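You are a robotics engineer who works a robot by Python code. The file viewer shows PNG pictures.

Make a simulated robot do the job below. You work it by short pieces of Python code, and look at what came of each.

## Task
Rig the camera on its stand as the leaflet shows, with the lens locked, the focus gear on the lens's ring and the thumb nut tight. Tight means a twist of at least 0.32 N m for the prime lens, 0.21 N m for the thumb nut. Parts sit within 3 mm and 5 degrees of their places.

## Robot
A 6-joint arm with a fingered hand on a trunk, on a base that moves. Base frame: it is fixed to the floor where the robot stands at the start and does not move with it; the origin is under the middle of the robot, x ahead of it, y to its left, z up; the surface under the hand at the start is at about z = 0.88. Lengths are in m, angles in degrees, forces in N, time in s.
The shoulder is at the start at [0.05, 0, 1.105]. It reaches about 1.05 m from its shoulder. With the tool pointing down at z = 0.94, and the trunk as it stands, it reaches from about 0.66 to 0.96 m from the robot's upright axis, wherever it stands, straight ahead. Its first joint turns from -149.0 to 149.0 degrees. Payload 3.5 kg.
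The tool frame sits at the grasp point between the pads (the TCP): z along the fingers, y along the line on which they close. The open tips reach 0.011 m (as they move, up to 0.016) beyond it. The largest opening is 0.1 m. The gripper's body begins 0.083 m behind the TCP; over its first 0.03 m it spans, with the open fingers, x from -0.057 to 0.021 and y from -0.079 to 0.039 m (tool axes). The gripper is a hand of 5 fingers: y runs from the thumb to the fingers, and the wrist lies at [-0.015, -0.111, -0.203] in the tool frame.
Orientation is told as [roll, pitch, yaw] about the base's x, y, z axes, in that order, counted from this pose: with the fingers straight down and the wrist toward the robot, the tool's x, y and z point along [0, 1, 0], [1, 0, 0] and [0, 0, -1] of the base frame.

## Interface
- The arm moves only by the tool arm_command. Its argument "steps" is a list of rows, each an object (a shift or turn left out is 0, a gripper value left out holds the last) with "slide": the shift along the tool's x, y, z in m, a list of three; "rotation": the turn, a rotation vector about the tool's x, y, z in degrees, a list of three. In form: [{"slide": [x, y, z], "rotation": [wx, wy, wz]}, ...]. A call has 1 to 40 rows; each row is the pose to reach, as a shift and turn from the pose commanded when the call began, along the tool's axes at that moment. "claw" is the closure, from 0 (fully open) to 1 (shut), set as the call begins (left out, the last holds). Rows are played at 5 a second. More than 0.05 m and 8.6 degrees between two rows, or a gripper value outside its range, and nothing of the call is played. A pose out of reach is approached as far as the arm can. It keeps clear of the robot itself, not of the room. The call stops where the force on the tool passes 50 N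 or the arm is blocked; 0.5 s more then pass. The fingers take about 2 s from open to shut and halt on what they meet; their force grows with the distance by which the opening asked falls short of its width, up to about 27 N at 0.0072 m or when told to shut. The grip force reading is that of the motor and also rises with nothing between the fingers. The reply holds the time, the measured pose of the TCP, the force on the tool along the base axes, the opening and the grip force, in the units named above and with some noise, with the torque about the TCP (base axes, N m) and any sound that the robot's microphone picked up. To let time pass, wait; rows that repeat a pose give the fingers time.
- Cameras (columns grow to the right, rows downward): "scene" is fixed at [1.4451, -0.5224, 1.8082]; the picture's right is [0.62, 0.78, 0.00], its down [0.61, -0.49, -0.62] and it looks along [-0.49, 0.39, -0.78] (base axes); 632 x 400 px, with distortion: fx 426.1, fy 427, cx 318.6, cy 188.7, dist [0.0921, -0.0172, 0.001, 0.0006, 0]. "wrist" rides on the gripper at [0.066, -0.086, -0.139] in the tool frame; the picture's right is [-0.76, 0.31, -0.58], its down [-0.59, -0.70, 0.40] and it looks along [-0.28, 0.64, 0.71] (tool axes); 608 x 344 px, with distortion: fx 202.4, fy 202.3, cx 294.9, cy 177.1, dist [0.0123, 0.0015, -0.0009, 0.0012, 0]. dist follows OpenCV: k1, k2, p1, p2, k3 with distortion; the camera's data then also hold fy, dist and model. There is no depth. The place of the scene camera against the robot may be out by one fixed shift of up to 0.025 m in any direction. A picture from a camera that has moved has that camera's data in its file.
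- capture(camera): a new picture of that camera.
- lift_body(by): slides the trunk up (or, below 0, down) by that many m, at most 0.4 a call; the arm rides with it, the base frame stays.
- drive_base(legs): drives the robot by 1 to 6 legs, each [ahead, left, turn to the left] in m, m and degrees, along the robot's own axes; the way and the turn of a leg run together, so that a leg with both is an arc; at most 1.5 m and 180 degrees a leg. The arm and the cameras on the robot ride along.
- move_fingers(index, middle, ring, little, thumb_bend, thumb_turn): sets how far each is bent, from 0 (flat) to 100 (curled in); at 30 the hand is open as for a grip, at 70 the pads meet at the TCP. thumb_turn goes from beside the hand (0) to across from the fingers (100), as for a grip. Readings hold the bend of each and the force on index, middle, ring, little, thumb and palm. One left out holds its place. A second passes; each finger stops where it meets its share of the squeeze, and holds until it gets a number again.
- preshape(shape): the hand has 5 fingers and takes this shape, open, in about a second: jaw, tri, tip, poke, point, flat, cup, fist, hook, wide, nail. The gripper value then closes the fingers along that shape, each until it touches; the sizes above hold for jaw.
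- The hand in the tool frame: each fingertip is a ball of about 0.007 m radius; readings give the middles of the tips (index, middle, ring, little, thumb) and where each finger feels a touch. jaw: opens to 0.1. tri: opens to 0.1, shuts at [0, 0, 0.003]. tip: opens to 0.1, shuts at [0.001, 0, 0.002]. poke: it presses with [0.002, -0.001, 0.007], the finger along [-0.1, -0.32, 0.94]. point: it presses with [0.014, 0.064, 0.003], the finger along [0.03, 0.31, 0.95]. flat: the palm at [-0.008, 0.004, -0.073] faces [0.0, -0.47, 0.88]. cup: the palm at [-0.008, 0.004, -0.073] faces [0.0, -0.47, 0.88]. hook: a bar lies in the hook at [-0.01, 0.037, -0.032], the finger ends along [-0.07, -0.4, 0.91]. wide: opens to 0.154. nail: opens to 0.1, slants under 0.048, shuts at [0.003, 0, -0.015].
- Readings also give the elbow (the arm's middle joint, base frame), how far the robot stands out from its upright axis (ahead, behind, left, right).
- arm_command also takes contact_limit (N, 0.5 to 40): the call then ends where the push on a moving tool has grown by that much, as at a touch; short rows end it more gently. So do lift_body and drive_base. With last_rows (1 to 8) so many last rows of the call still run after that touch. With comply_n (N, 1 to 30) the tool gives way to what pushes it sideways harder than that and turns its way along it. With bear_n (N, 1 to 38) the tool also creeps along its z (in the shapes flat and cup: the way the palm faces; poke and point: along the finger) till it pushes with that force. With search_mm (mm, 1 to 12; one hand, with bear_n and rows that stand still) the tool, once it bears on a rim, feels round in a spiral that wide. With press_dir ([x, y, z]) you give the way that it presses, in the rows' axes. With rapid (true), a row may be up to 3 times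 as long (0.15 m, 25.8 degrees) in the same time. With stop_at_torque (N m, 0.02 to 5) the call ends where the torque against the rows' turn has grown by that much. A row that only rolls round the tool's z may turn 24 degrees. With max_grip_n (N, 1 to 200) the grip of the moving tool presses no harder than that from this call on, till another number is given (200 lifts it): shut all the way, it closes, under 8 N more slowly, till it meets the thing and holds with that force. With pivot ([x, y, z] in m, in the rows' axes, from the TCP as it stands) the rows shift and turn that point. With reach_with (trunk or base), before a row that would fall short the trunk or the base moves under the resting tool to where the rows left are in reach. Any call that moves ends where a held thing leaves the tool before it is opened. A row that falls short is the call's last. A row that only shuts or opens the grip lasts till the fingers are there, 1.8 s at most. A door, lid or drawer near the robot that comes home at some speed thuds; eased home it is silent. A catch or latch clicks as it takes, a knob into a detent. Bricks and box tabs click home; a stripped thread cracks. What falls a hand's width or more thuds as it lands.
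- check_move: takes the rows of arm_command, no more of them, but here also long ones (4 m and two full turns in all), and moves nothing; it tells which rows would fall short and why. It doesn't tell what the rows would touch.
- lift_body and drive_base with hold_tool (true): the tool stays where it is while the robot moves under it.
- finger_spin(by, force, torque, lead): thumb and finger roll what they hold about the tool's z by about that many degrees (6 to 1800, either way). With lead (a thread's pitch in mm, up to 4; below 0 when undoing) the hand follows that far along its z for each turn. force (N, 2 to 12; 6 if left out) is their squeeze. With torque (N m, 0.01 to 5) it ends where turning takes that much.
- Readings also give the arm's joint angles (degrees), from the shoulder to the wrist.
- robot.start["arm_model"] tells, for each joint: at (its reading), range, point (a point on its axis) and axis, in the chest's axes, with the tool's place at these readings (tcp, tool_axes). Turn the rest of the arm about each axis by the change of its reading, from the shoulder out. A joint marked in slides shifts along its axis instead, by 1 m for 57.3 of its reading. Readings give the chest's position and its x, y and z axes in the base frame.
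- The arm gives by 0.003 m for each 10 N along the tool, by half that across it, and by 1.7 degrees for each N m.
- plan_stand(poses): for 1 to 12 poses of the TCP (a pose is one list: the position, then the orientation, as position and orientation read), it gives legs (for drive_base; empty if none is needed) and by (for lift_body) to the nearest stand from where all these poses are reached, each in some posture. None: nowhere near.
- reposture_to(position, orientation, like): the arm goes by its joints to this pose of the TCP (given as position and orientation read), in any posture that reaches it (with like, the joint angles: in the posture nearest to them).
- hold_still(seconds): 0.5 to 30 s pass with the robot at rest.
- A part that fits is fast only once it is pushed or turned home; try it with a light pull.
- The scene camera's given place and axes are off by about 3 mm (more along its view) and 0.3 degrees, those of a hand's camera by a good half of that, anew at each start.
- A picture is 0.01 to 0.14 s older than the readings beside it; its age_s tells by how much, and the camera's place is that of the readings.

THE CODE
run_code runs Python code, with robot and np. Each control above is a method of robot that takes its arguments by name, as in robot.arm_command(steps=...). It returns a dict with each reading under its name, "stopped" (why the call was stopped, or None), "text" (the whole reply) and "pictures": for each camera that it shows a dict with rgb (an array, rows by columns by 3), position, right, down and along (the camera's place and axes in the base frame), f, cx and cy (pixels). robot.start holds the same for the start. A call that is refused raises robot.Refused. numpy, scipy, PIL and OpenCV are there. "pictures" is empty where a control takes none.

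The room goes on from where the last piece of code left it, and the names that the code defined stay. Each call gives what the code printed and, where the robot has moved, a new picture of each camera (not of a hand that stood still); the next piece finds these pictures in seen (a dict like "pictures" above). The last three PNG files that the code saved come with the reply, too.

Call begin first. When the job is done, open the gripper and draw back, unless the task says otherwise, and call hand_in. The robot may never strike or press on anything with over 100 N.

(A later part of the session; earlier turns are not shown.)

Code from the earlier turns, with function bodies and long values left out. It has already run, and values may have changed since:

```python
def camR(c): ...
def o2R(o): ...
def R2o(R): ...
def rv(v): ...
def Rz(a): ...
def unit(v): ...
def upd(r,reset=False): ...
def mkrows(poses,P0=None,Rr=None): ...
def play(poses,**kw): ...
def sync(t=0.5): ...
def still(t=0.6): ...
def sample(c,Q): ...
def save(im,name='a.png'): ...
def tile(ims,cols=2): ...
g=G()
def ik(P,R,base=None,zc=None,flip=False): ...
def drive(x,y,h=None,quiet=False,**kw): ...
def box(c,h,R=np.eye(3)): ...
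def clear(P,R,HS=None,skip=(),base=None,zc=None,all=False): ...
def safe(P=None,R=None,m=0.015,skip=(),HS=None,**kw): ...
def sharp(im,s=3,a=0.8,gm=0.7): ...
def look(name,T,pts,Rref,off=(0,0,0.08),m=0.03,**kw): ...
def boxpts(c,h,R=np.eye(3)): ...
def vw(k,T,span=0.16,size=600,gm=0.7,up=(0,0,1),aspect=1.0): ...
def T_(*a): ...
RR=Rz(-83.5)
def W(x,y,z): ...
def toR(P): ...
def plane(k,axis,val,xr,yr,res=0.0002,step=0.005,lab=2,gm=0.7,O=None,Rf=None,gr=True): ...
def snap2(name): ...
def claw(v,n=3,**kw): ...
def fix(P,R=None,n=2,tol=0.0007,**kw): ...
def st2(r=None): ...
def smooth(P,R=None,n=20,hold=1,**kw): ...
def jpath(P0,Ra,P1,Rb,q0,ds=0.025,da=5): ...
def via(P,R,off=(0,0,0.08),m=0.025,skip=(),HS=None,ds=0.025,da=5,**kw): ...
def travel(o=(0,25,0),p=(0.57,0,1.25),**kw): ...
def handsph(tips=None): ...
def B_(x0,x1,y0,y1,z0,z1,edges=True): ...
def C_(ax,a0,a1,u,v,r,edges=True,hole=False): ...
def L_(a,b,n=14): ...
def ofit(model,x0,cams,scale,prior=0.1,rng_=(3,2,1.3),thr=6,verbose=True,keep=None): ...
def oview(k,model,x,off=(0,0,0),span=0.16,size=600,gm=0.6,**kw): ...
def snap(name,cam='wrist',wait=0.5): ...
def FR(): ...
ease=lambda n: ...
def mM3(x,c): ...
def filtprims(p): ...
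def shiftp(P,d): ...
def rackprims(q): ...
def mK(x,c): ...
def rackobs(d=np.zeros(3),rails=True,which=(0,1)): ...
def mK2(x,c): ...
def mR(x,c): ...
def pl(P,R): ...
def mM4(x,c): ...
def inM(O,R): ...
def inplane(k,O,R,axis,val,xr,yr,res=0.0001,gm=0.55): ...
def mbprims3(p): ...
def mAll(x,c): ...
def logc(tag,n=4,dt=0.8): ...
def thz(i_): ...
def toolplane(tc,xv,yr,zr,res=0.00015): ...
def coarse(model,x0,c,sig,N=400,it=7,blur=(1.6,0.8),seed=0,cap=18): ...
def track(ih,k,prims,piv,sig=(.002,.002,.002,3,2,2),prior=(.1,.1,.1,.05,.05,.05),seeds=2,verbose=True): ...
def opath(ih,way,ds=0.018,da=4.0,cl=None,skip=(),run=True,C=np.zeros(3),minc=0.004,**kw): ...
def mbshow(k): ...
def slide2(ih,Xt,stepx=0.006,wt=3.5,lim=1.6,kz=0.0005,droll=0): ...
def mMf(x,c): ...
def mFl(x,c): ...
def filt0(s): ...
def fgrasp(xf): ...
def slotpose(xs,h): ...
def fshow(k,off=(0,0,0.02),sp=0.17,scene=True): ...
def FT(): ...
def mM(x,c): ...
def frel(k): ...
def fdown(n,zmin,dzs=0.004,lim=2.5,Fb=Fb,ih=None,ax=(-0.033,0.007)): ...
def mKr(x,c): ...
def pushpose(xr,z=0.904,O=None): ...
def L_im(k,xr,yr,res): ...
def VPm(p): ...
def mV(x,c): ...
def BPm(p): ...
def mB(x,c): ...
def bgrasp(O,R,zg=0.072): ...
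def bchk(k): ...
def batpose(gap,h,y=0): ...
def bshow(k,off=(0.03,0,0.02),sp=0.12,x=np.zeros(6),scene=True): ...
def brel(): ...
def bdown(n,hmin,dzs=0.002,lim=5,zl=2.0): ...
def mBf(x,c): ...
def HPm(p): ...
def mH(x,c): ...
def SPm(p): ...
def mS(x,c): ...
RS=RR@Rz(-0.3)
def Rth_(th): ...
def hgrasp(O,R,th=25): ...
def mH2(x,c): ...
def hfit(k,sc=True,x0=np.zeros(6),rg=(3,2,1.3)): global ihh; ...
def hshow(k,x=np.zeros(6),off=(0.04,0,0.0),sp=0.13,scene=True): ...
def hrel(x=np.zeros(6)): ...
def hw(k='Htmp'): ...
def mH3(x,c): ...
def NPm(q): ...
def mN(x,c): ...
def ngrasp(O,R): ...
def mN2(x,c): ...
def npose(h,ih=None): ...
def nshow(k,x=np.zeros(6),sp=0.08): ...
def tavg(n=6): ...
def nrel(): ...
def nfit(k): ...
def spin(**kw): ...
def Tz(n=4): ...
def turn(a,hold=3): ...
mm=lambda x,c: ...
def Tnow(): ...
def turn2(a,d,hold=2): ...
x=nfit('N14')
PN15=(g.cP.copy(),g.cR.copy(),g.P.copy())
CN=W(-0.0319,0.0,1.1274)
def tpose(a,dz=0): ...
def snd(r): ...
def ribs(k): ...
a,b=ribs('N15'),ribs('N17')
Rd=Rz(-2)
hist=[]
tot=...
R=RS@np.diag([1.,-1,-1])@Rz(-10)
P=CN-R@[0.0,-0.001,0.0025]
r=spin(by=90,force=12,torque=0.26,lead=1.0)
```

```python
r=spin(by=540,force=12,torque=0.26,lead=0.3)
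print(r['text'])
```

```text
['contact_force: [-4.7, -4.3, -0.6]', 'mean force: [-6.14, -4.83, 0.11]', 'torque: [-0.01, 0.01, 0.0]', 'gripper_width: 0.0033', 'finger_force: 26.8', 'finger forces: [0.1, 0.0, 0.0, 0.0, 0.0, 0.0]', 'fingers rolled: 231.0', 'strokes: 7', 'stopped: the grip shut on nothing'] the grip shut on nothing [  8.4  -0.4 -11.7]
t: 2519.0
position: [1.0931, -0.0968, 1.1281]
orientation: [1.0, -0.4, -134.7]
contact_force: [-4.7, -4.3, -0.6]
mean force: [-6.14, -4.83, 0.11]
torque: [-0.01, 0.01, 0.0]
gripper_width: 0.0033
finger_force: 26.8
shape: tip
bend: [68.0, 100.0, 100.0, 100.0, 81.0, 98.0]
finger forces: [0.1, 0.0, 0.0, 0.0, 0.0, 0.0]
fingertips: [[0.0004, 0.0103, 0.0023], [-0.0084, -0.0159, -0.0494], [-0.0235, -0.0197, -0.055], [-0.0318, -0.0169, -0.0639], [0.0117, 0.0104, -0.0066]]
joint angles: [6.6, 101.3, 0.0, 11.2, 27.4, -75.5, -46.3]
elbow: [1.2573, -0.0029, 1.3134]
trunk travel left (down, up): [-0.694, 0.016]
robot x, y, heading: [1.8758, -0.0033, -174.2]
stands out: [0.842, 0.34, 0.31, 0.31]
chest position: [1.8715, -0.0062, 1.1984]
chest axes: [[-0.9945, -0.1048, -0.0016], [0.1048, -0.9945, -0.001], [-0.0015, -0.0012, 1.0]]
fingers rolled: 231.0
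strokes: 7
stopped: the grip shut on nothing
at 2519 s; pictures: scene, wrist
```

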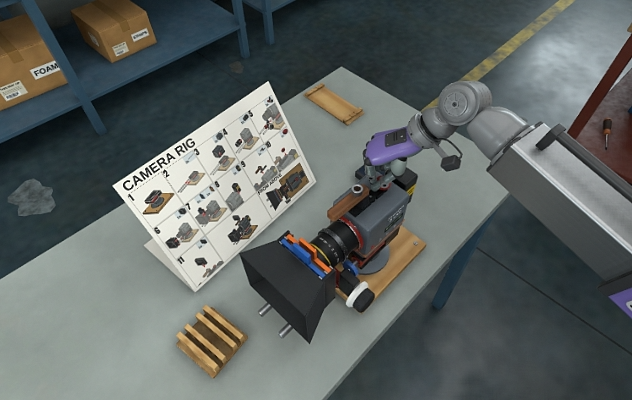

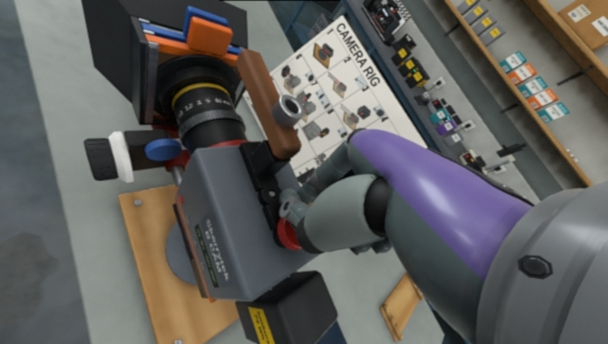

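```python
r=claw(0.5,6); st2(); print(clear(g.P,g.R,all=True))
r=still(1)
r=smooth(g.cP+[0,0,0.07],g.cR,n=8,hold=3,contact_limit=3); print(r['stopped'],toR(g.P)-toR(g.cP))
r=via(PN15[2],PN15[1],m=0.012); still(1); print(toR(g.P)-toR(g.cP)); sync()
fix(PN15[2],PN15[1])
snap2('N19')
save(np.vstack([ribs(k) for k in ('N15','N17','N18','N19')]+[plane('N19','y',0.0,(-0.06,0.012),(1.1,1.138),res=0.00006,step=0.002,lab=2,gm=0.55)[:,:1200]]))
```

```text
2522.8 [ 1.0935 -0.0967  1.1278] [-0.59, -1.55, 0.33] [-0.02, -0.01, 0.0] [0.1, 0.1, 0.0, 0.0, 0.1, 0.0] []
{'nutf': -0.001, 'hbase': 0.006, 'cam': 0.009, 'stud': 0.014}
None [-0.0006  0.002   0.0012]
[0.0012 0.0022 0.0017]
at 2536 s; pictures: scene, wrist, a.png
```

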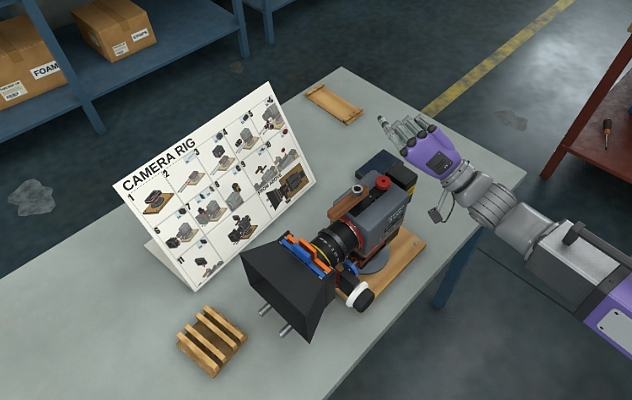

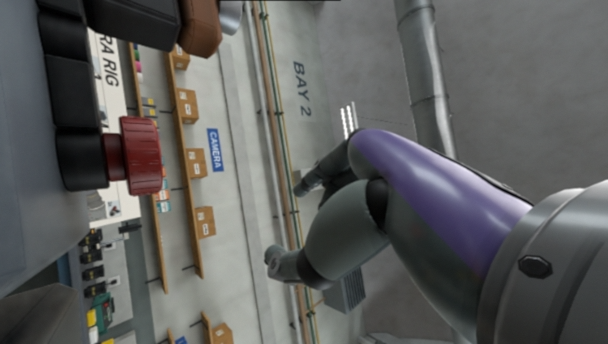

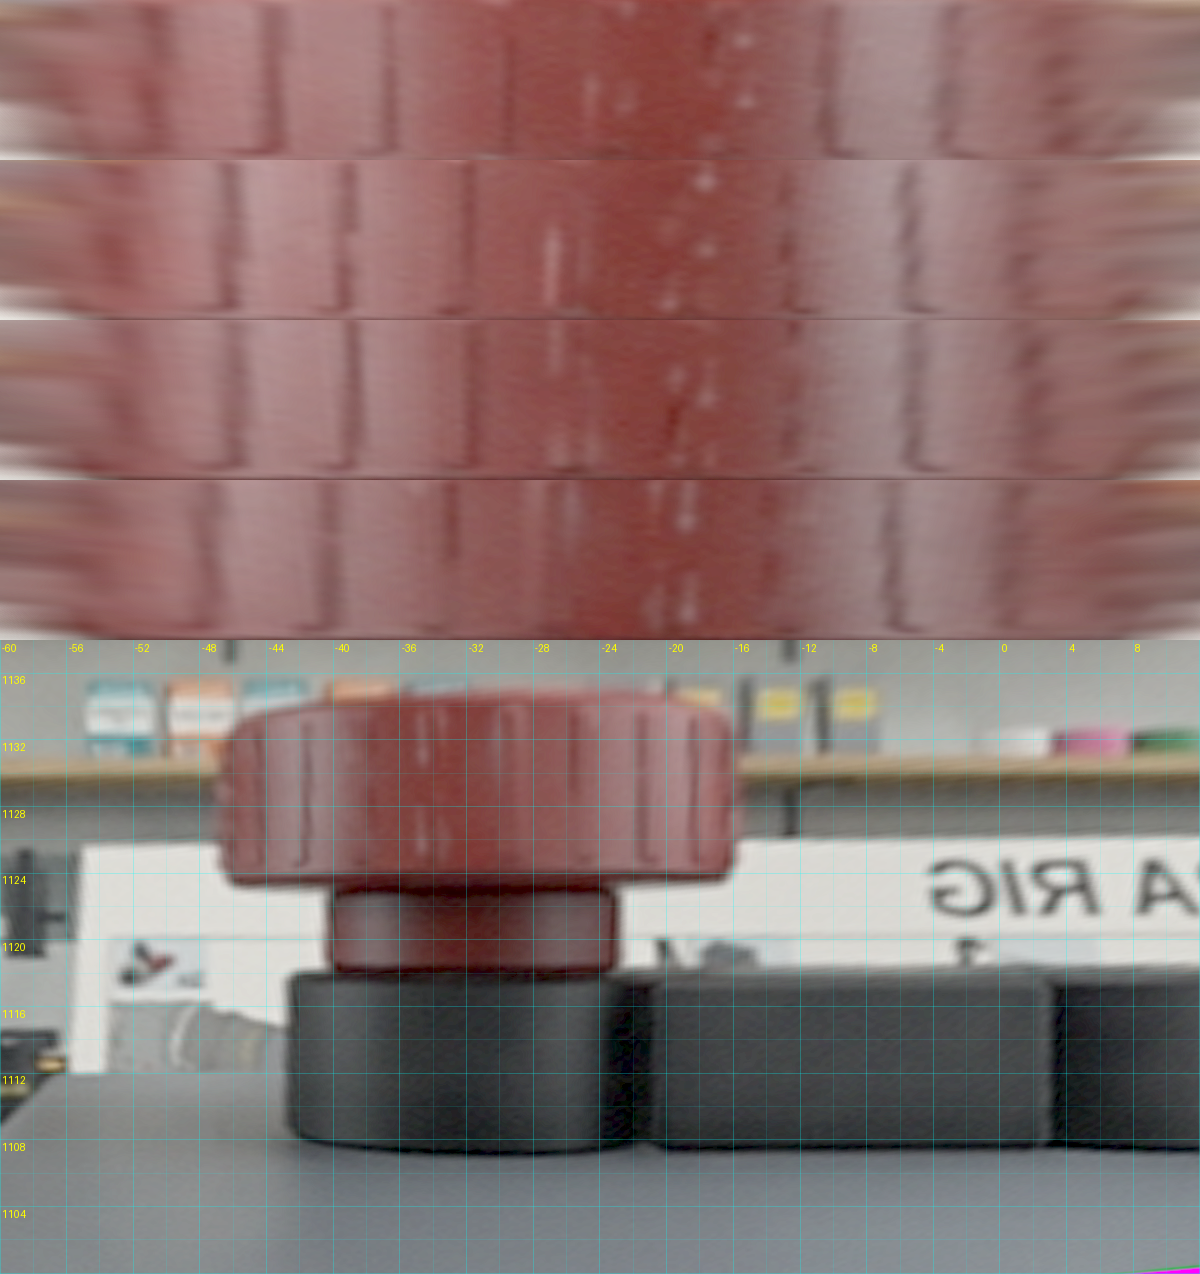

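```python
def tighten(a0=-15,off=(0.0,-0.0012,0.0018),goal=0.25,nmax=10,first=False):
    R=RS@np.diag([1.,-1,-1])@Rz(a0); P=CN-R@np.array(off)
    if first:
        via(P+[0,0,0.05],R,m=0.015); upd(robot.preshape(shape='tri')); claw(0.5,4)
        smooth(P+[0,0,0.004],R,n=8,hold=2,contact_limit=2)
    else: smooth(P+[0,0,0.004],R,n=10,hold=4)
    smooth(P,R,n=2,hold=3)
    for i in range(3): fix(P,R,tol=0.0005)
    print(g.R.T@(CN-g.P),g.R.T@(CN-g.cP)); sync()
    r=claw(1.0,6,max_grip_n=27); print('shut',Tnow(),r['finger forces'])
    hist=[]; ok=False
    for i in range(nmax):
        r=turn2(2.5,np.zeros(3)); t,F=Tnow(); ts=[t]
        if t>goal-0.04:
            for j in range(2): r=play([(g.cP,g.cR)]); ts.append(Tnow()[0])
        hist.append(np.mean(ts))
        print(2.5*(i+1),np.round(ts,3),F.round(1),[g.r['finger forces'][j] for j in (0,1,4)],g.r['fingertips'][4],snd(r))
        if len(ts)>1 and np.mean(ts)>goal: ok=True; break
        if abs(F).max()>11 or g.r['fingertips'][4][2]<-0.0005 or (len(hist)>2 and max(hist)>0.2 and hist[-1]<max(hist)-0.08): break
    r=claw(0.5,1); print('opening',Tnow(),r['finger forces'],snd(r)); r=claw(0.5,4); still(1)
    return ok
ok=tighten(first=True); print(ok)
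```

```text
[ 0.0016 -0.0003  0.0011] [ 0.0002 -0.0008  0.002 ]
shut (np.float64(-0.16044610388982952), array([-0.3923, -0.8813,  0.2   ])) [12.8, 14.3, 0.1, 0.0, 26.1, 0.0]
2.5 [-0.145] [-2.3 -0.1  0.8] [13.0, 13.5, 26.1] [0.0019, -0.0202, 0.0029] []
5.0 [0.038] [-1.3 -1.   0. ] [16.7, 17.2, 26.4] [-0.0003, -0.0196, 0.0033] []
7.5 [0.063] [ 0.8 -1.8 -0.4] [17.1, 17.6, 26.1] [-0.0016, -0.0198, 0.0029] []
10.0 [0.124] [ 1.2 -2.2  1.1] [17.2, 16.2, 26.5] [-0.002, -0.0198, 0.0018] []
12.5 [0.197] [ 2.  -1.9  0.8] [17.7, 15.2, 26.3] [-0.002, -0.0198, 0.0018] []
15.0 [0.267 0.227 0.32 ] [ 2.6 -1.4  0.5] [18.6, 11.8, 25.3] [-0.0002, -0.0204, 0.0035] []
opening (np.float64(-0.02749499917874024), array([ 1.1084, -0.5188,  0.15  ])) [0.1, 0.0, 0.0, 0.0, 0.0, 0.0] []
True
at 2562 s; pictures: scene, wrist
```

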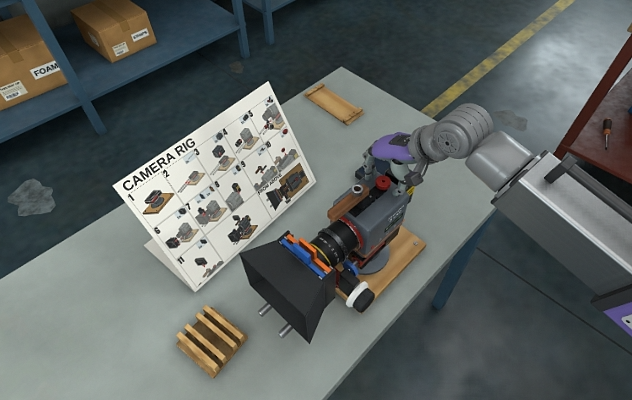

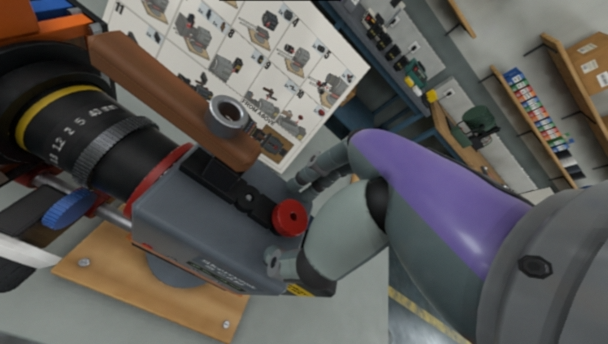

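```python
r=smooth(g.cP+[0,0,0.07],g.cR,n=8,hold=3,contact_limit=3); print(r['stopped'],toR(g.P)-toR(g.cP))
r=via(PN15[2],PN15[1],m=0.012); still(1); print(toR(g.P)-toR(g.cP)); sync()
fix(PN15[2],PN15[1])
snap2('N20')
save(np.vstack([ribs(k) for k in ('N15','N17','N18','N19','N20')]))
```

```text
None [-0.0001 -0.0003  0.0002]
[-0.0009 -0.0004 -0.0009]
at 2574 s; pictures: scene, wrist, a.png
```

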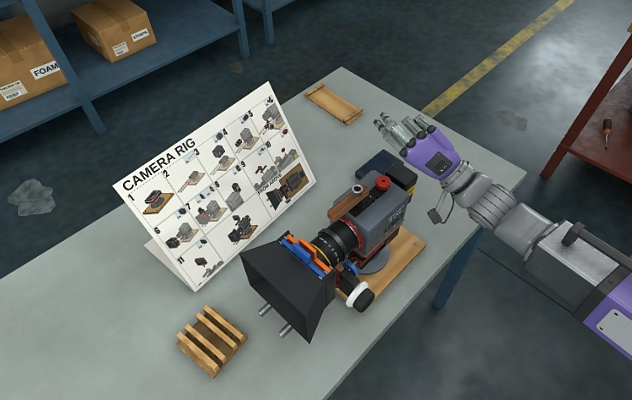

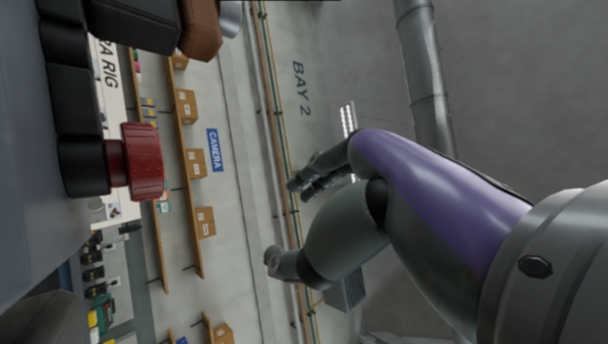

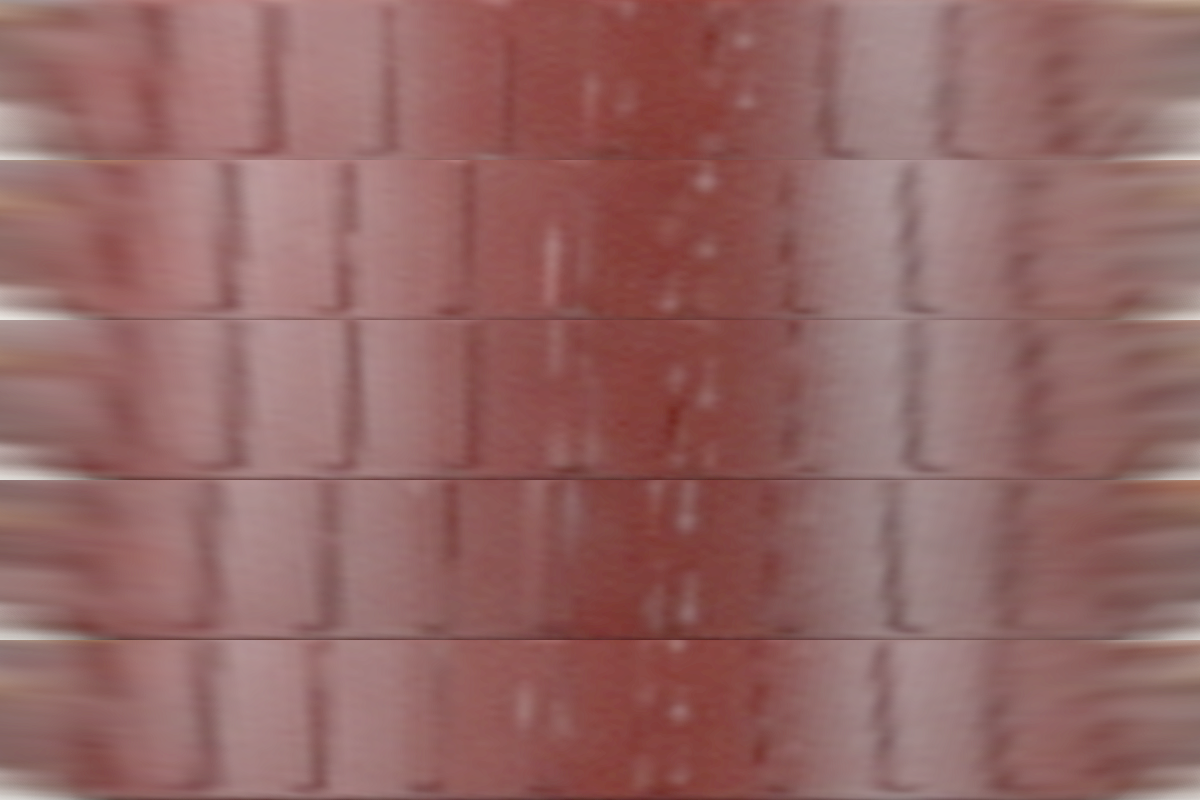

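```python
travel()
upd(robot.preshape(shape='jaw'))
drive(1.70,0.30,-165,quiet=True)
T=np.array([0.945,0.075,0.892]); pts=boxpts(T,[0.06,0.068,0.012])
g.obs['mon']=box(T,[0.065,0.068,0.013])
Rref=Rz(-165)@o2R([0,10,0])
c=look('M1',T,pts,Rref,vdir=[0,0,-1],vtol=15,maxang=80,m=0.03,dmax=0.3)
T2=np.array([0.995,0.08,0.892]); pts2=boxpts(T2,[0.02,0.04,0.012])
c=look('M2',T2,pts2,Rref,vdir=[-1,-0.3,-0.6],vtol=15,maxang=90,m=0.03,dmax=0.25)
c=look('M3',T,pts,Rref,vdir=[-0.2,-1,-0.6],vtol=15,maxang=100,m=0.03,dmax=0.3)
save(tile([vw(k,T+[0.01,0,0],0.19,700,0.45)['rgb'] for k in ('M1','M2','M3','H6') if k in g.snaps]))
```

```text
M1 1.46 [0.8621 0.1092 0.9396] [-21.6, 18.7, -131.9] [0.7, 87.0, 0.0, 14.8, -4.1, -60.9, -42.6]
M2 2.86 [0.92   0.1073 0.9705] [-64.5, -24.7, -124.2] [-2.4, 71.0, 0.0, 4.5, 28.7, 17.5, -82.2]
M3 1.28 [0.8634 0.0812 0.9403] [-26.5, -8.1, -76.0] [11.2, 83.3, 0.0, 15.5, 51.6, -72.3, -118.8]
at 2600 s; pictures: scene, wrist, a.png
```

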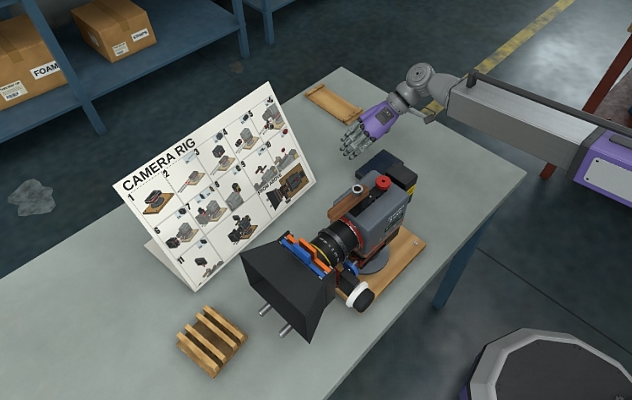

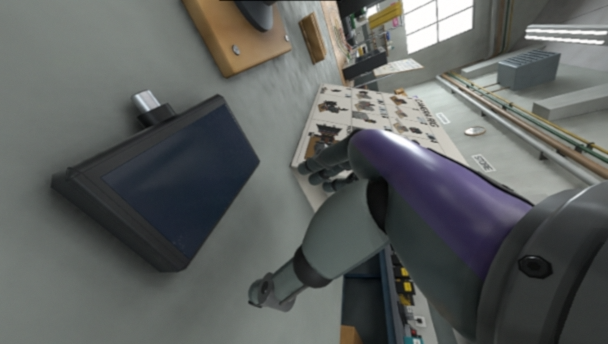

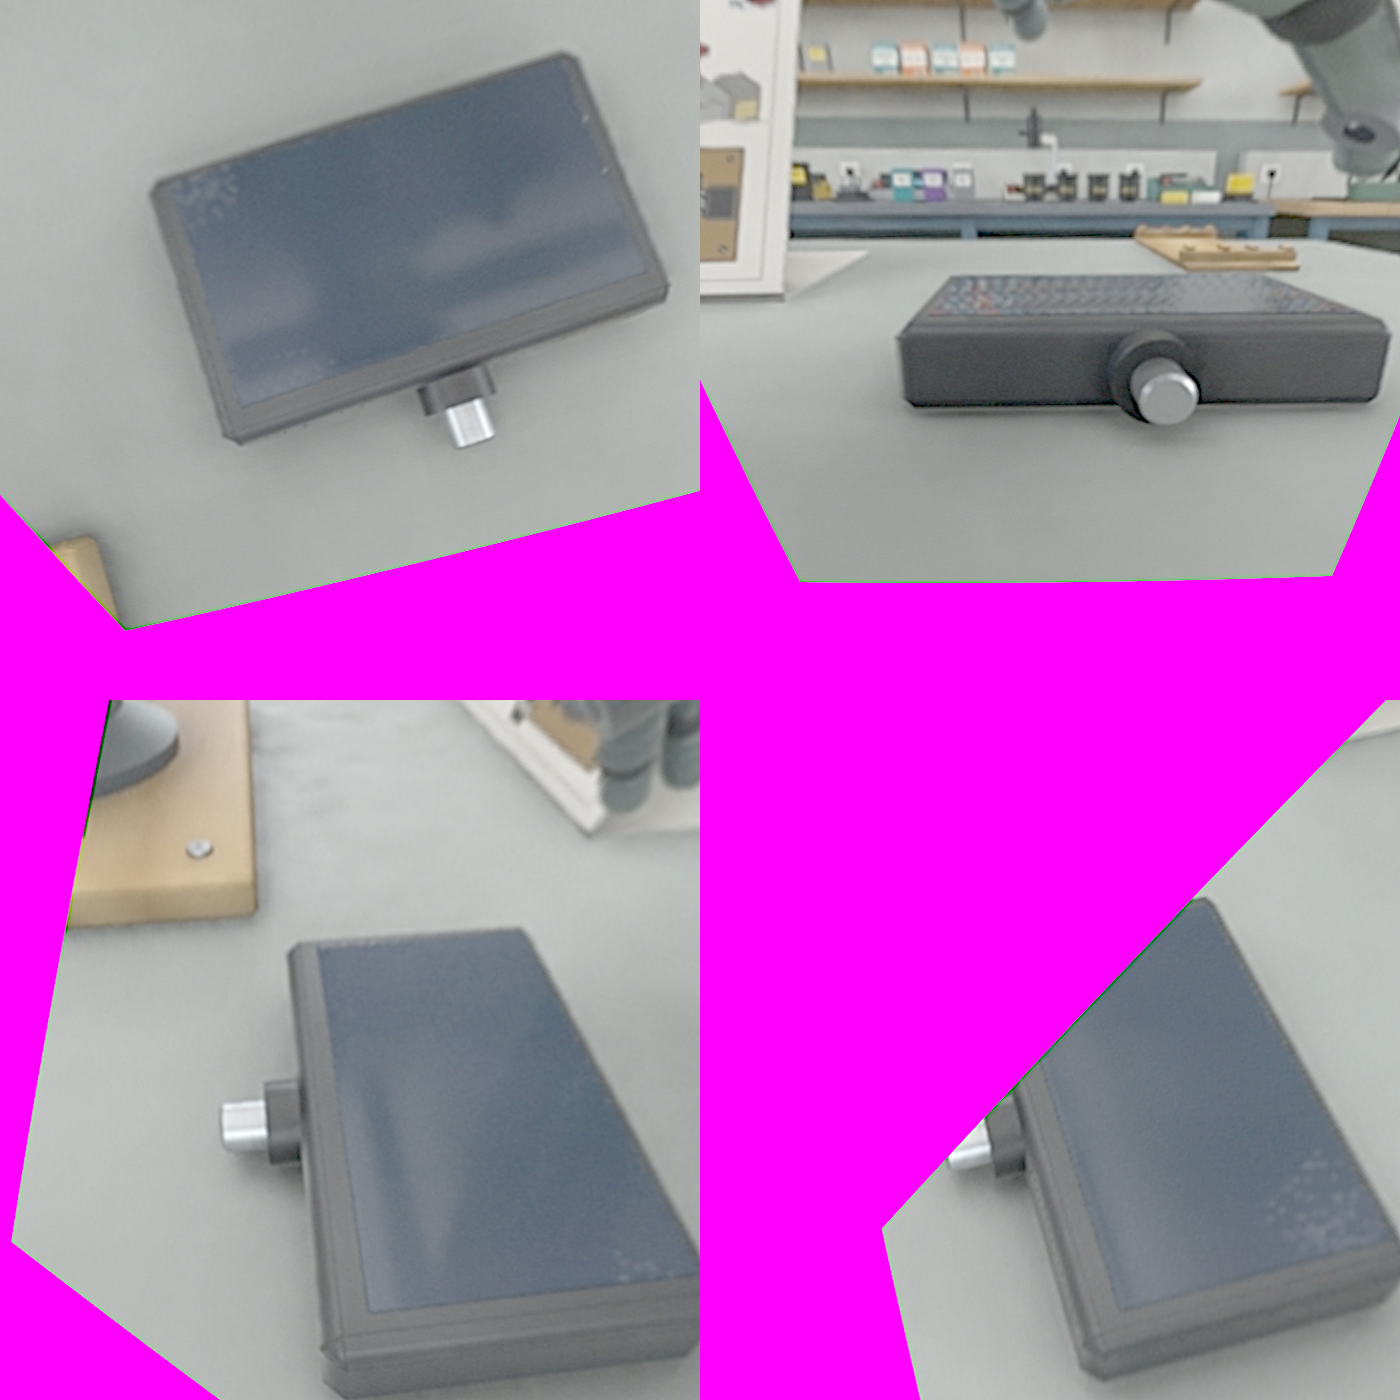

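```python
bl=T_(('M1',243,408),('M3',318,248),('M2',228,315)); br=T_(('M1',641,276),('M3',371,612),('M2',653,314)); tl=T_(('M1',172,193),('M3',514,233)); tip=T_(('M1',476,443),('M2',470,398),('M3',221,425))
ey=unit((bl-br)*[1,1,0]); ym=np.degrees(np.arctan2(ey[1],ey[0])); print(ym,np.linalg.norm(bl-br),np.linalg.norm(tl-bl))
RM0=np.array([[0,0,-1],[1,0,0],[0,-1,0.]]).T   # columns: x=down, y=along heading, z
def Rmon(a): 
    y=Rz(a)@[1,0,0]; x=np.array([0,0,-1.]); return np.c_[x,y,np.cross(x,y)]
Rm=Rmon(ym); print(Rm)
for p in (bl,br,tl): print(Rm.T@(p-tip))
```

```text
[0.9647 0.0452 0.9037] [array([-1.6, -1.4]), array([-1.7,  1.2]), array([ 0.4, -0.8])]
[0.9526 0.1525 0.9029] [array([ 0.6, -3.2]), array([-5.5,  1.8]), array([-2.6,  0.1])]
[0.9062 0.0381 0.9042] [array([-0.3, -1. ]), array([-0.9,  0.3])]
[0.9865 0.1023 0.8927] [array([-0.6,  0.2]), array([-1.8, -2.3]), array([-0.9,  2.7])]
-83.58813173514999 0.10802967727421657 0.0589158524981652
[[ 0.      0.1117 -0.9937]
 [ 0.     -0.9937 -0.1117]
 [-1.      0.     -0.    ]]
[-0.011   0.0543  0.0281]
[-0.0102 -0.0537  0.0281]
[-0.0115  0.0548  0.087 ]
at 2600 s; pictures: none, as the robot has not moved
```

```python
def MPm(p):
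    hx,hy,z0,z1,ch,rs,ls,rc,sy,s0,s1=p
    pr=[C_('z',-ls,0,0,0,rs),C_('z',0,z0,0,0,rc),
        B_(-hx,hx,-hy+ch,hy-ch,z0+ch,z1-ch,False),B_(-hx+ch,hx-ch,-hy,hy,z0+ch,z1-ch,False),B_(-hx+ch,hx-ch,-hy+ch,hy-ch,z0,z1,False),B_(-hx+ch/2,hx-ch/2,-hy+ch/2,hy-ch/2,z0+ch/2,z1-ch/2,False)]
    def rect(pts,n):
        for i in range(4): pr.append(L_(pts[i],pts[(i+1)%4],n[i%2]))
    for s in (1,-1):
        rect([(s*hx,-hy+ch,z0+ch),(s*hx,hy-ch,z0+ch),(s*hx,hy-ch,z1-ch),(s*hx,-hy+ch,z1-ch)],(20,14))
        rect([(-hx+ch,s*hy,z0+ch),(hx-ch,s*hy,z0+ch),(hx-ch,s*hy,z1-ch),(-hx+ch,s*hy,z1-ch)],(6,14))
    for z in (z0,z1): rect([(-hx+ch,-hy+ch,z),(hx-ch,-hy+ch,z),(hx-ch,hy-ch,z),(-hx+ch,hy-ch,z)],(6,20))
    rect([(-hx-0.0003,-sy,s0),(-hx-0.0003,sy,s0),(-hx-0.0003,sy,s1),(-hx-0.0003,-sy,s1)],(20,14))
    return pr
def mMo(x,c): return np.array(x[:3]),Rmon(x[3]),MPm(x[4:])
O0=tip+Rm@[0,0,0.012]; O0[2]=0.8918
x0=np.r_[O0,ym,0.0115,0.061,0.008,0.081,0.0025,0.0056,0.012,0.0095,0.054,0.016,0.075]
ks=('M1','M2','M3')
xMo=ofit(mMo,x0,[g.snaps[k] for k in ks],[0.001]*3+[1]+[0.001]*11,rng_=(4,3,2,1.5,1.2),verbose=2)
save(tile([oview(k,mMo,xMo,off=(0,0,0.035),span=0.18,size=700,gm=0.45) for k in ks+('v3',)]))
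```

```text
fit [  0.9756   0.1009   0.892  -83.5726   0.0105   0.0604   0.0084   0.082    0.0006   0.006    0.0101   0.0099   0.0594   0.0175   0.0813] n [274, 243, 293] med 0.27
  sd [0.     0.0001 0.0001 0.0583 0.0001 0.0001 0.0001 0.0001 0.0001 0.0001 0.0001 0.0001 0.0002 0.0002 0.0001]
at 2600 s; pictures: a.png
```

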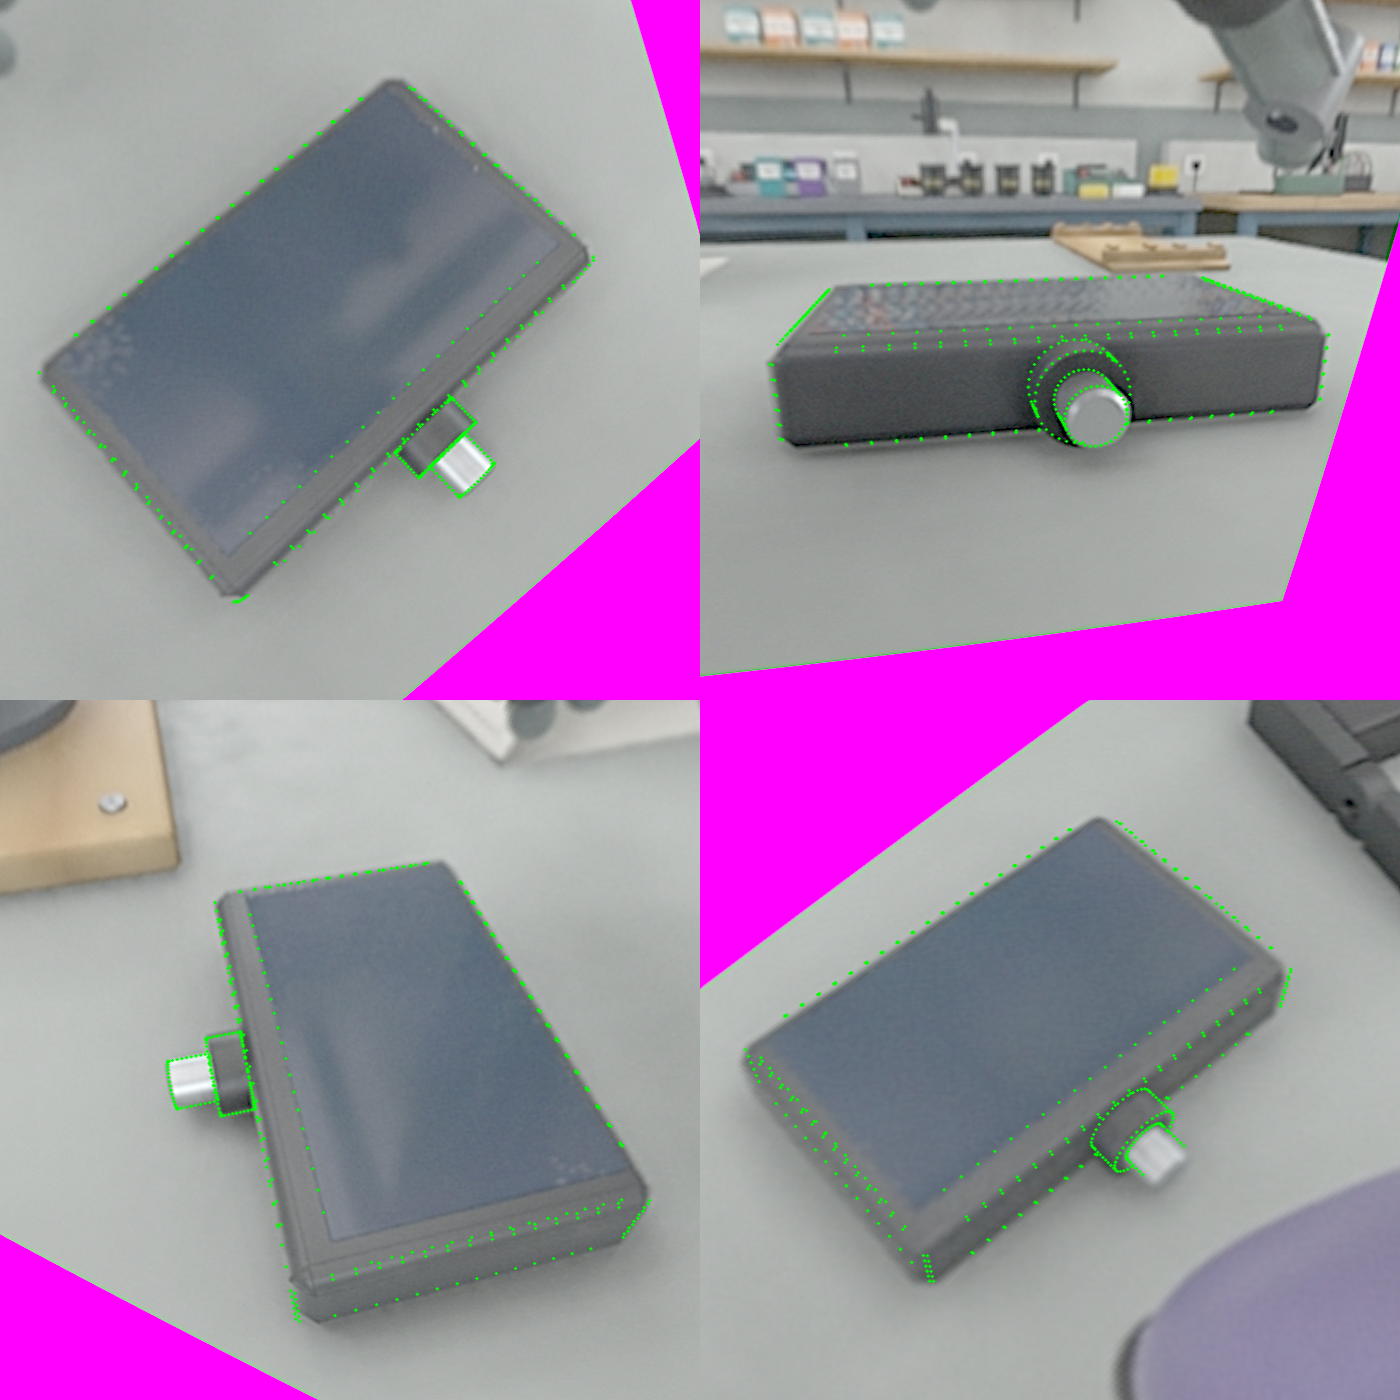

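```python
def mMo(x,c): return np.array(x[:3]),Rmon(x[3]),MPm([x[4],x[5],x[6],x[7],0.0024,x[8],x[9],x[10],0.054,0.017,0.076])
xMo=ofit(mMo,np.r_[xMo[:4],0.0112,0.061,0.0084,0.082,0.0058,0.0101,0.0099],[g.snaps[k] for k in ks],[0.001]*3+[1]+[0.001]*7,rng_=(2,1.5,1.2),verbose=2)
OMo,RMo,MP=mMo(xMo,None)
save(tile([oview(k,mMo,xMo,off=(0,0,0.035),span=0.18,size=700,gm=0.45) for k in ks+('v3',)]))
xh=ofit(mH3,np.zeros(6),[g.snaps[k] for k in ('N10','N10s','N12','N14','N20s','H17','N6')],[0.001]*3+[1]*3,verbose=2)
O,R,_=mH3(xh,None); OSK=O+R@[0.0807,0,0.0717]; print(toR(OSK))
Rtm=np.array([[0,0,-1.],[0,1,0],[1,0,0]]).T; print(np.linalg.det(Rtm))
```

```text
fit [  0.9756   0.1008   0.8922 -83.7725   0.0112   0.061    0.0083   0.083    0.0059   0.01     0.0099] n [256, 247, 273] med 0.33
  sd [0.     0.0001 0.0001 0.0694 0.0001 0.0001 0.0001 0.0001 0.0001 0.0001 0.0001]
fit [ 0.0011  0.0008  0.0006 -0.379  -0.4173 -0.8447] n [323, 426, 352, 271, 419, 485, 295] med 0.3
  sd [0.     0.0001 0.0001 0.0882 0.0472 0.0646]
[ 0.0495 -0.0005  1.1804]
1.0
at 2600 s; pictures: a.png
```

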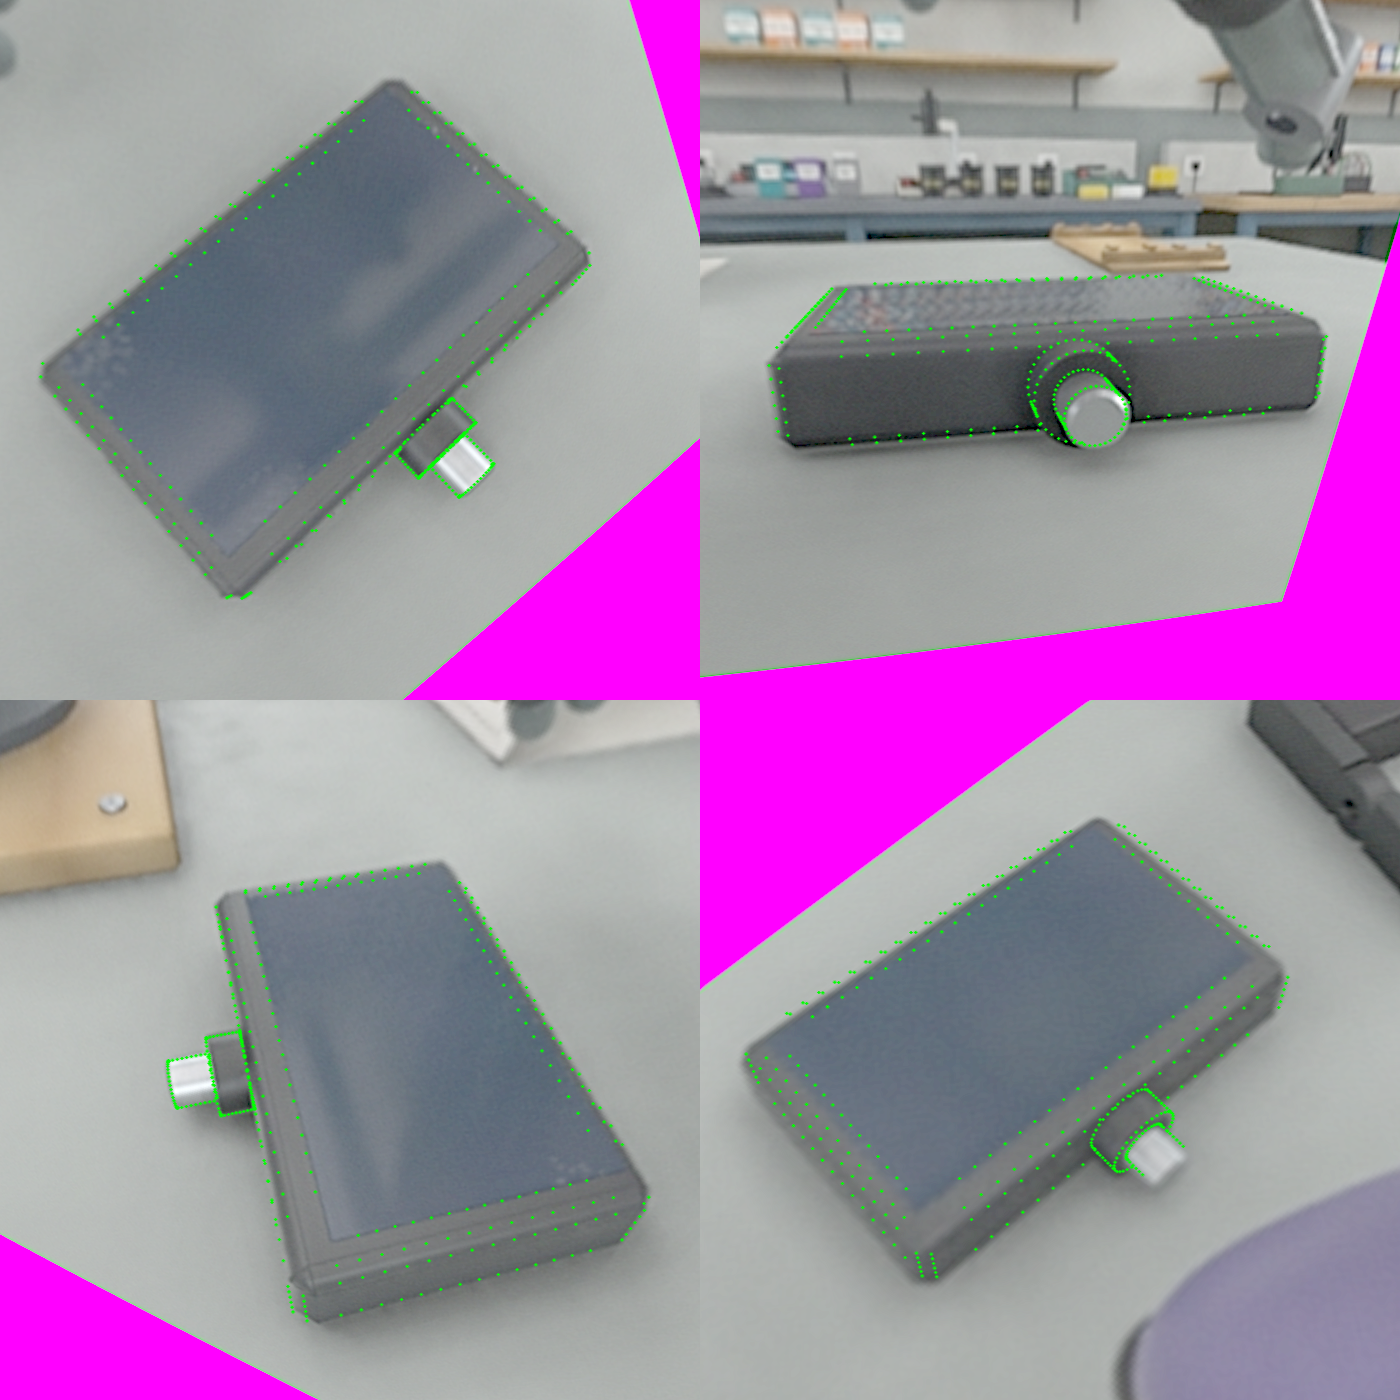

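```python
r=safe(g.cP+[0,0,0.12],g.cR,m=0.02,quiet=True)
r=upd(robot.preshape(shape='wide')); print(r['gripper_width'],r['fingertips'],r['bend'])
for v in (0.1,0.16,0.22):
    r=claw(v,3); print(v,r['gripper_width'],r['fingertips'],r['bend'])
HS=handsph()
pvM=np.array([0,0,0.0455])
def mgrasp(O,R,zt=-0.003,xo=-0.005,th=0):
    Rg=R@rv([0,th,0])@Rtm; return O+R@pvM-Rg@[xo,0,zt],Rg
Pg,Rg=mgrasp(OMo,RMo); Pf,Rf=mgrasp(OSK,RS)
print(R2o(Rg),R2o(Rf))
for b in [(1.0,0.78,-90),(0.9,0.8,-83.5),(0.8,0.78,-83.5),(0.7,0.76,-75),(0.6,0.72,-70),(0.5,0.72,-60)]:
    print(b,ik(Pg,Rg,b,1.2),ik(Pf,Rf,b,1.2),ik(Pf+[0,0,0.06],Rf,b,1.2)[1],clear(Pg,Rg,HS,('mon','table'),b,1.2),clear(Pf,Rf,HS,(),b,1.2,all=True))
```

```text
0.1523 [[0.0056, 0.0805, -0.0192], [-0.0111, 0.083, -0.0152], [-0.027, 0.081, -0.0157], [-0.0474, 0.0752, -0.0413], [0.0007, -0.0849, -0.0136]] [12.0, 14.0, 13.0, 0.0, 0.0, 100.0]
0.1 0.138 [[0.0059, 0.0747, -0.0127], [-0.0117, 0.0763, -0.0091], [-0.0267, 0.0753, -0.0129], [-0.0449, 0.0701, -0.0352], [0.0005, -0.0767, -0.0088]] [17.0, 18.0, 17.0, 5.0, 0.0, 100.0]
0.16 0.1278 [[0.0063, 0.0701, -0.01], [-0.0111, 0.072, -0.0064], [-0.0263, 0.0723, -0.0092], [-0.0438, 0.0666, -0.0306], [0.0003, -0.0716, -0.0038]] [21.0, 21.0, 20.0, 11.0, 0.0, 100.0]
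0.22 0.1197 [[0.0061, 0.0649, -0.006], [-0.0107, 0.0669, -0.0015], [-0.0267, 0.0678, -0.0059], [-0.0433, 0.0631, -0.027], [-0.0001, -0.0668, -0.0016]] [25.0, 24.0, 23.0, 18.0, 0.0, 100.0]
[  0.       0.     -83.7725] [-90.    0.    6.2]
(1.0, 0.78, -90) (array([  9.9,  78.6,   0. ,   3.7,  14.1, -43.5, -23.3]), True) (array([   2.3,   92.9,    0. ,   13.4,   87.2,  -45.7, -176. ]), False) True (0.04738015972558495, 'board') {'cam': 0.038, 'hsock': 0.05, 'hgrip': 0.052, 'batt': 0.052}
(0.9, 0.8, -83.5) (array([  6.2,  78.8,   0. ,   4.4,   5.3, -42.1,  -8.7]), True) (array([   1.4,   92.8,    0. ,   14.7,   86.4,  -38.2, -175.5]), False) True (0.04738015972558495, 'board') {'cam': 0.038, 'hsock': 0.05, 'hgrip': 0.052, 'batt': 0.052}
(0.8, 0.78, -83.5) (array([ -4.6,  78.6,   0. ,   3.8,  -4.4, -41.8,   7.1]), True) (array([  -6.6,   92.8,    0. ,   14.4,   85.2,  -30.3, -174.4]), False) True (0.04738015972558495, 'board') {'cam': 0.038, 'hsock': 0.05, 'hgrip': 0.052, 'batt': 0.052}
(0.7, 0.76, -75) (array([ -6.1,  78.8,   0. ,   4.3, -13. , -43.4,  21.4]), True) (array([  -5.4,   92.8,    0. ,   14.9,   83.4,  -23. , -172.9]), False) True (0.04738015972558495, 'board') {'cam': 0.038, 'hsock': 0.05, 'hgrip': 0.052, 'batt': 0.052}
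(0.6, 0.72, -70) (array([-11.9,  79. ,   0. ,   4.7, -21. , -46.7,  35.7]), True) (array([  -8.4,   92.8,    0. ,   15.2,   79.7,  -15.1, -169.4]), True) True (0.04738015972558495, 'board') {'cam': 0.038, 'hsock': 0.05, 'hgrip': 0.052, 'batt': 0.052}
(0.5, 0.72, -60) (array([ -9.1,  80. ,   0. ,   7.9, -25.1, -50.4,  43.9]), True) (array([  -4.1,   92.6,    0. ,   18.1,   74.3,   -9.5, -164.2]), True) True (0.04738015972558495, 'board') {'cam': 0.038, 'hsock': 0.05, 'hgrip': 0.052, 'batt': 0.052}
at 2607 s; pictures: scene, wrist
```

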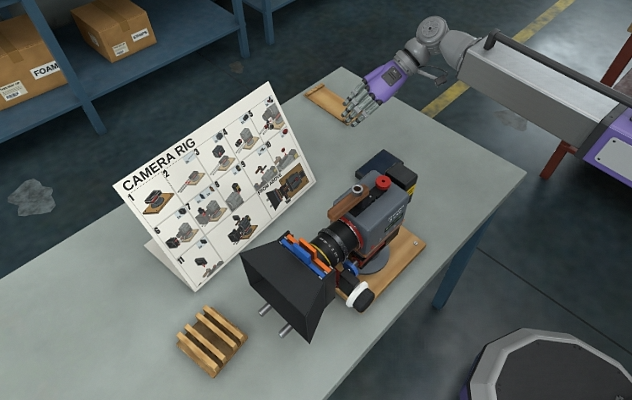

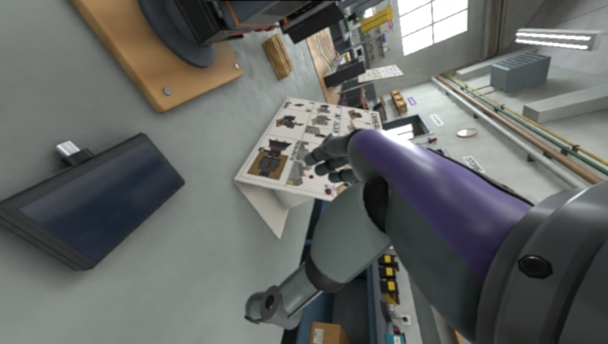

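```python
r=claw(0.03,3)
travel()
for p in [(1.72,0.66,-145),(1.42,0.92,-110),(0.85,0.92,-83.5),(0.85,0.79,-83.5)]:
    r=drive(*p,quiet=True)
    if r['stopped']: break
print(g.r['robot x, y, heading'])
for zc in (1.1,1.05,1.0): print(zc,ik(Pg,Rg,None,zc),ik(Pf,Rf,None,zc),ik(Pf+[0,0,0.05],Rf,None,zc))
r=via(Pg+[0,0,0.2],Rg,m=0.03)
r=upd(robot.lift_body(by=-0.15,hold_tool=True),reset=True); print(r['stopped'],r['chest position'],g.P)
r=safe(Pg+[0,0,0.04],Rg,m=0.008,quiet=True,hold=3); fix(Pg+[0,0,0.04],Rg)
snap2('M4')
def mMo2(x,c): return np.array(x[:3]),Rmon(x[3]),MP
x=ofit(mMo2,xMo[:4],[g.snaps['M4'],g.snaps['M4s']],[0.001,0.001,0.00002,1]); print(x-xMo[:4])
save(oview('M4',mMo2,x,off=(0,0,0.035),span=0.2,size=700,gm=0.45)); inM(OMo,RMo)
```

```text
Traceback (most recent call last):
  File "code367", line 2, in <module>
    travel()
    ~~~~~~^^
RuntimeError: no path
at 2608 s; pictures: scene, wrist
```

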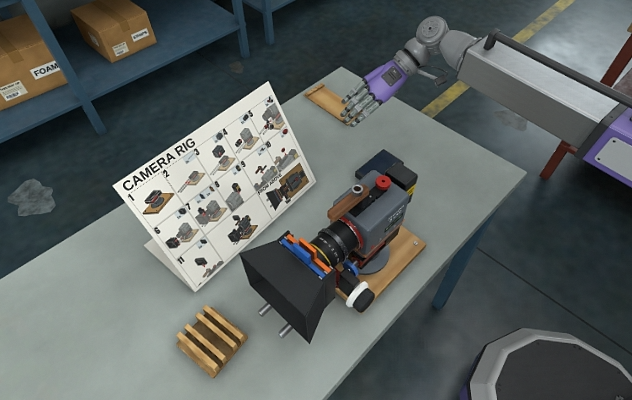

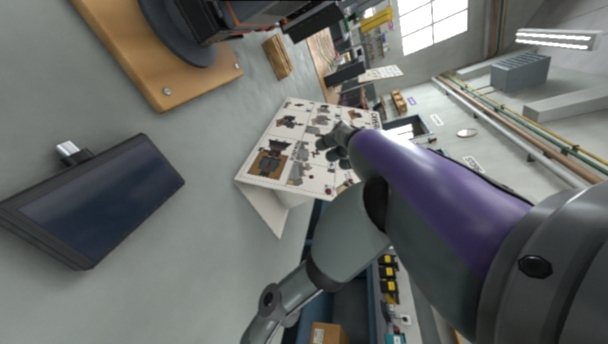

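```python
print(g.r['joint angles'],g.P,g.r['orientation'],clear(g.cP,g.cR,all=True))
b=g.r['robot x, y, heading']; Rb=Rz(b[2]); Pt=np.array([b[0],b[1],0])+Rb@[0.57,0,1.25]; Rt=Rb@o2R([0,25,0])
path,q1=jpath(g.cP,g.cR,Pt,Rt,np.array(g.r['joint angles']))
print(q1, None if path is None else (min(clear(p,r)for p,r in path),robot.check_move(steps=mkrows(path))['text'][:400]))
```

```text
[11.4, 92.5, 0.0, 15.2, 49.8, -78.3, -111.5] [0.8635 0.0843 1.0591] [-26.5, -8.1, -76.0] {'leaf': 0.132, 'batt': 0.141, 'cam': 0.143, 'mon': 0.15}
[   1.7  119.2    0.     5.7    0.4 -107.2   -1.6] ((0.08708011026342458, 'batt'), "would fall short: row 9, 10, 11, 12, 13, 14, 15, 16, 17, 18, 19, 20, 21, 22, 23 (row 9: the arm would meet the robot's body; short by 0.017 m and 5.0 degrees; another posture of the arm reaches the last pose; with reach_with the robot looks for a place from which the rows are in reach)\nfingertips at the last pose, as now bent (base frame): [[1.069, 0.122, 1.232], [1.064, 0.139, 1.228], [1.058, 0.1")
at 2608 s; pictures: scene, wrist
```

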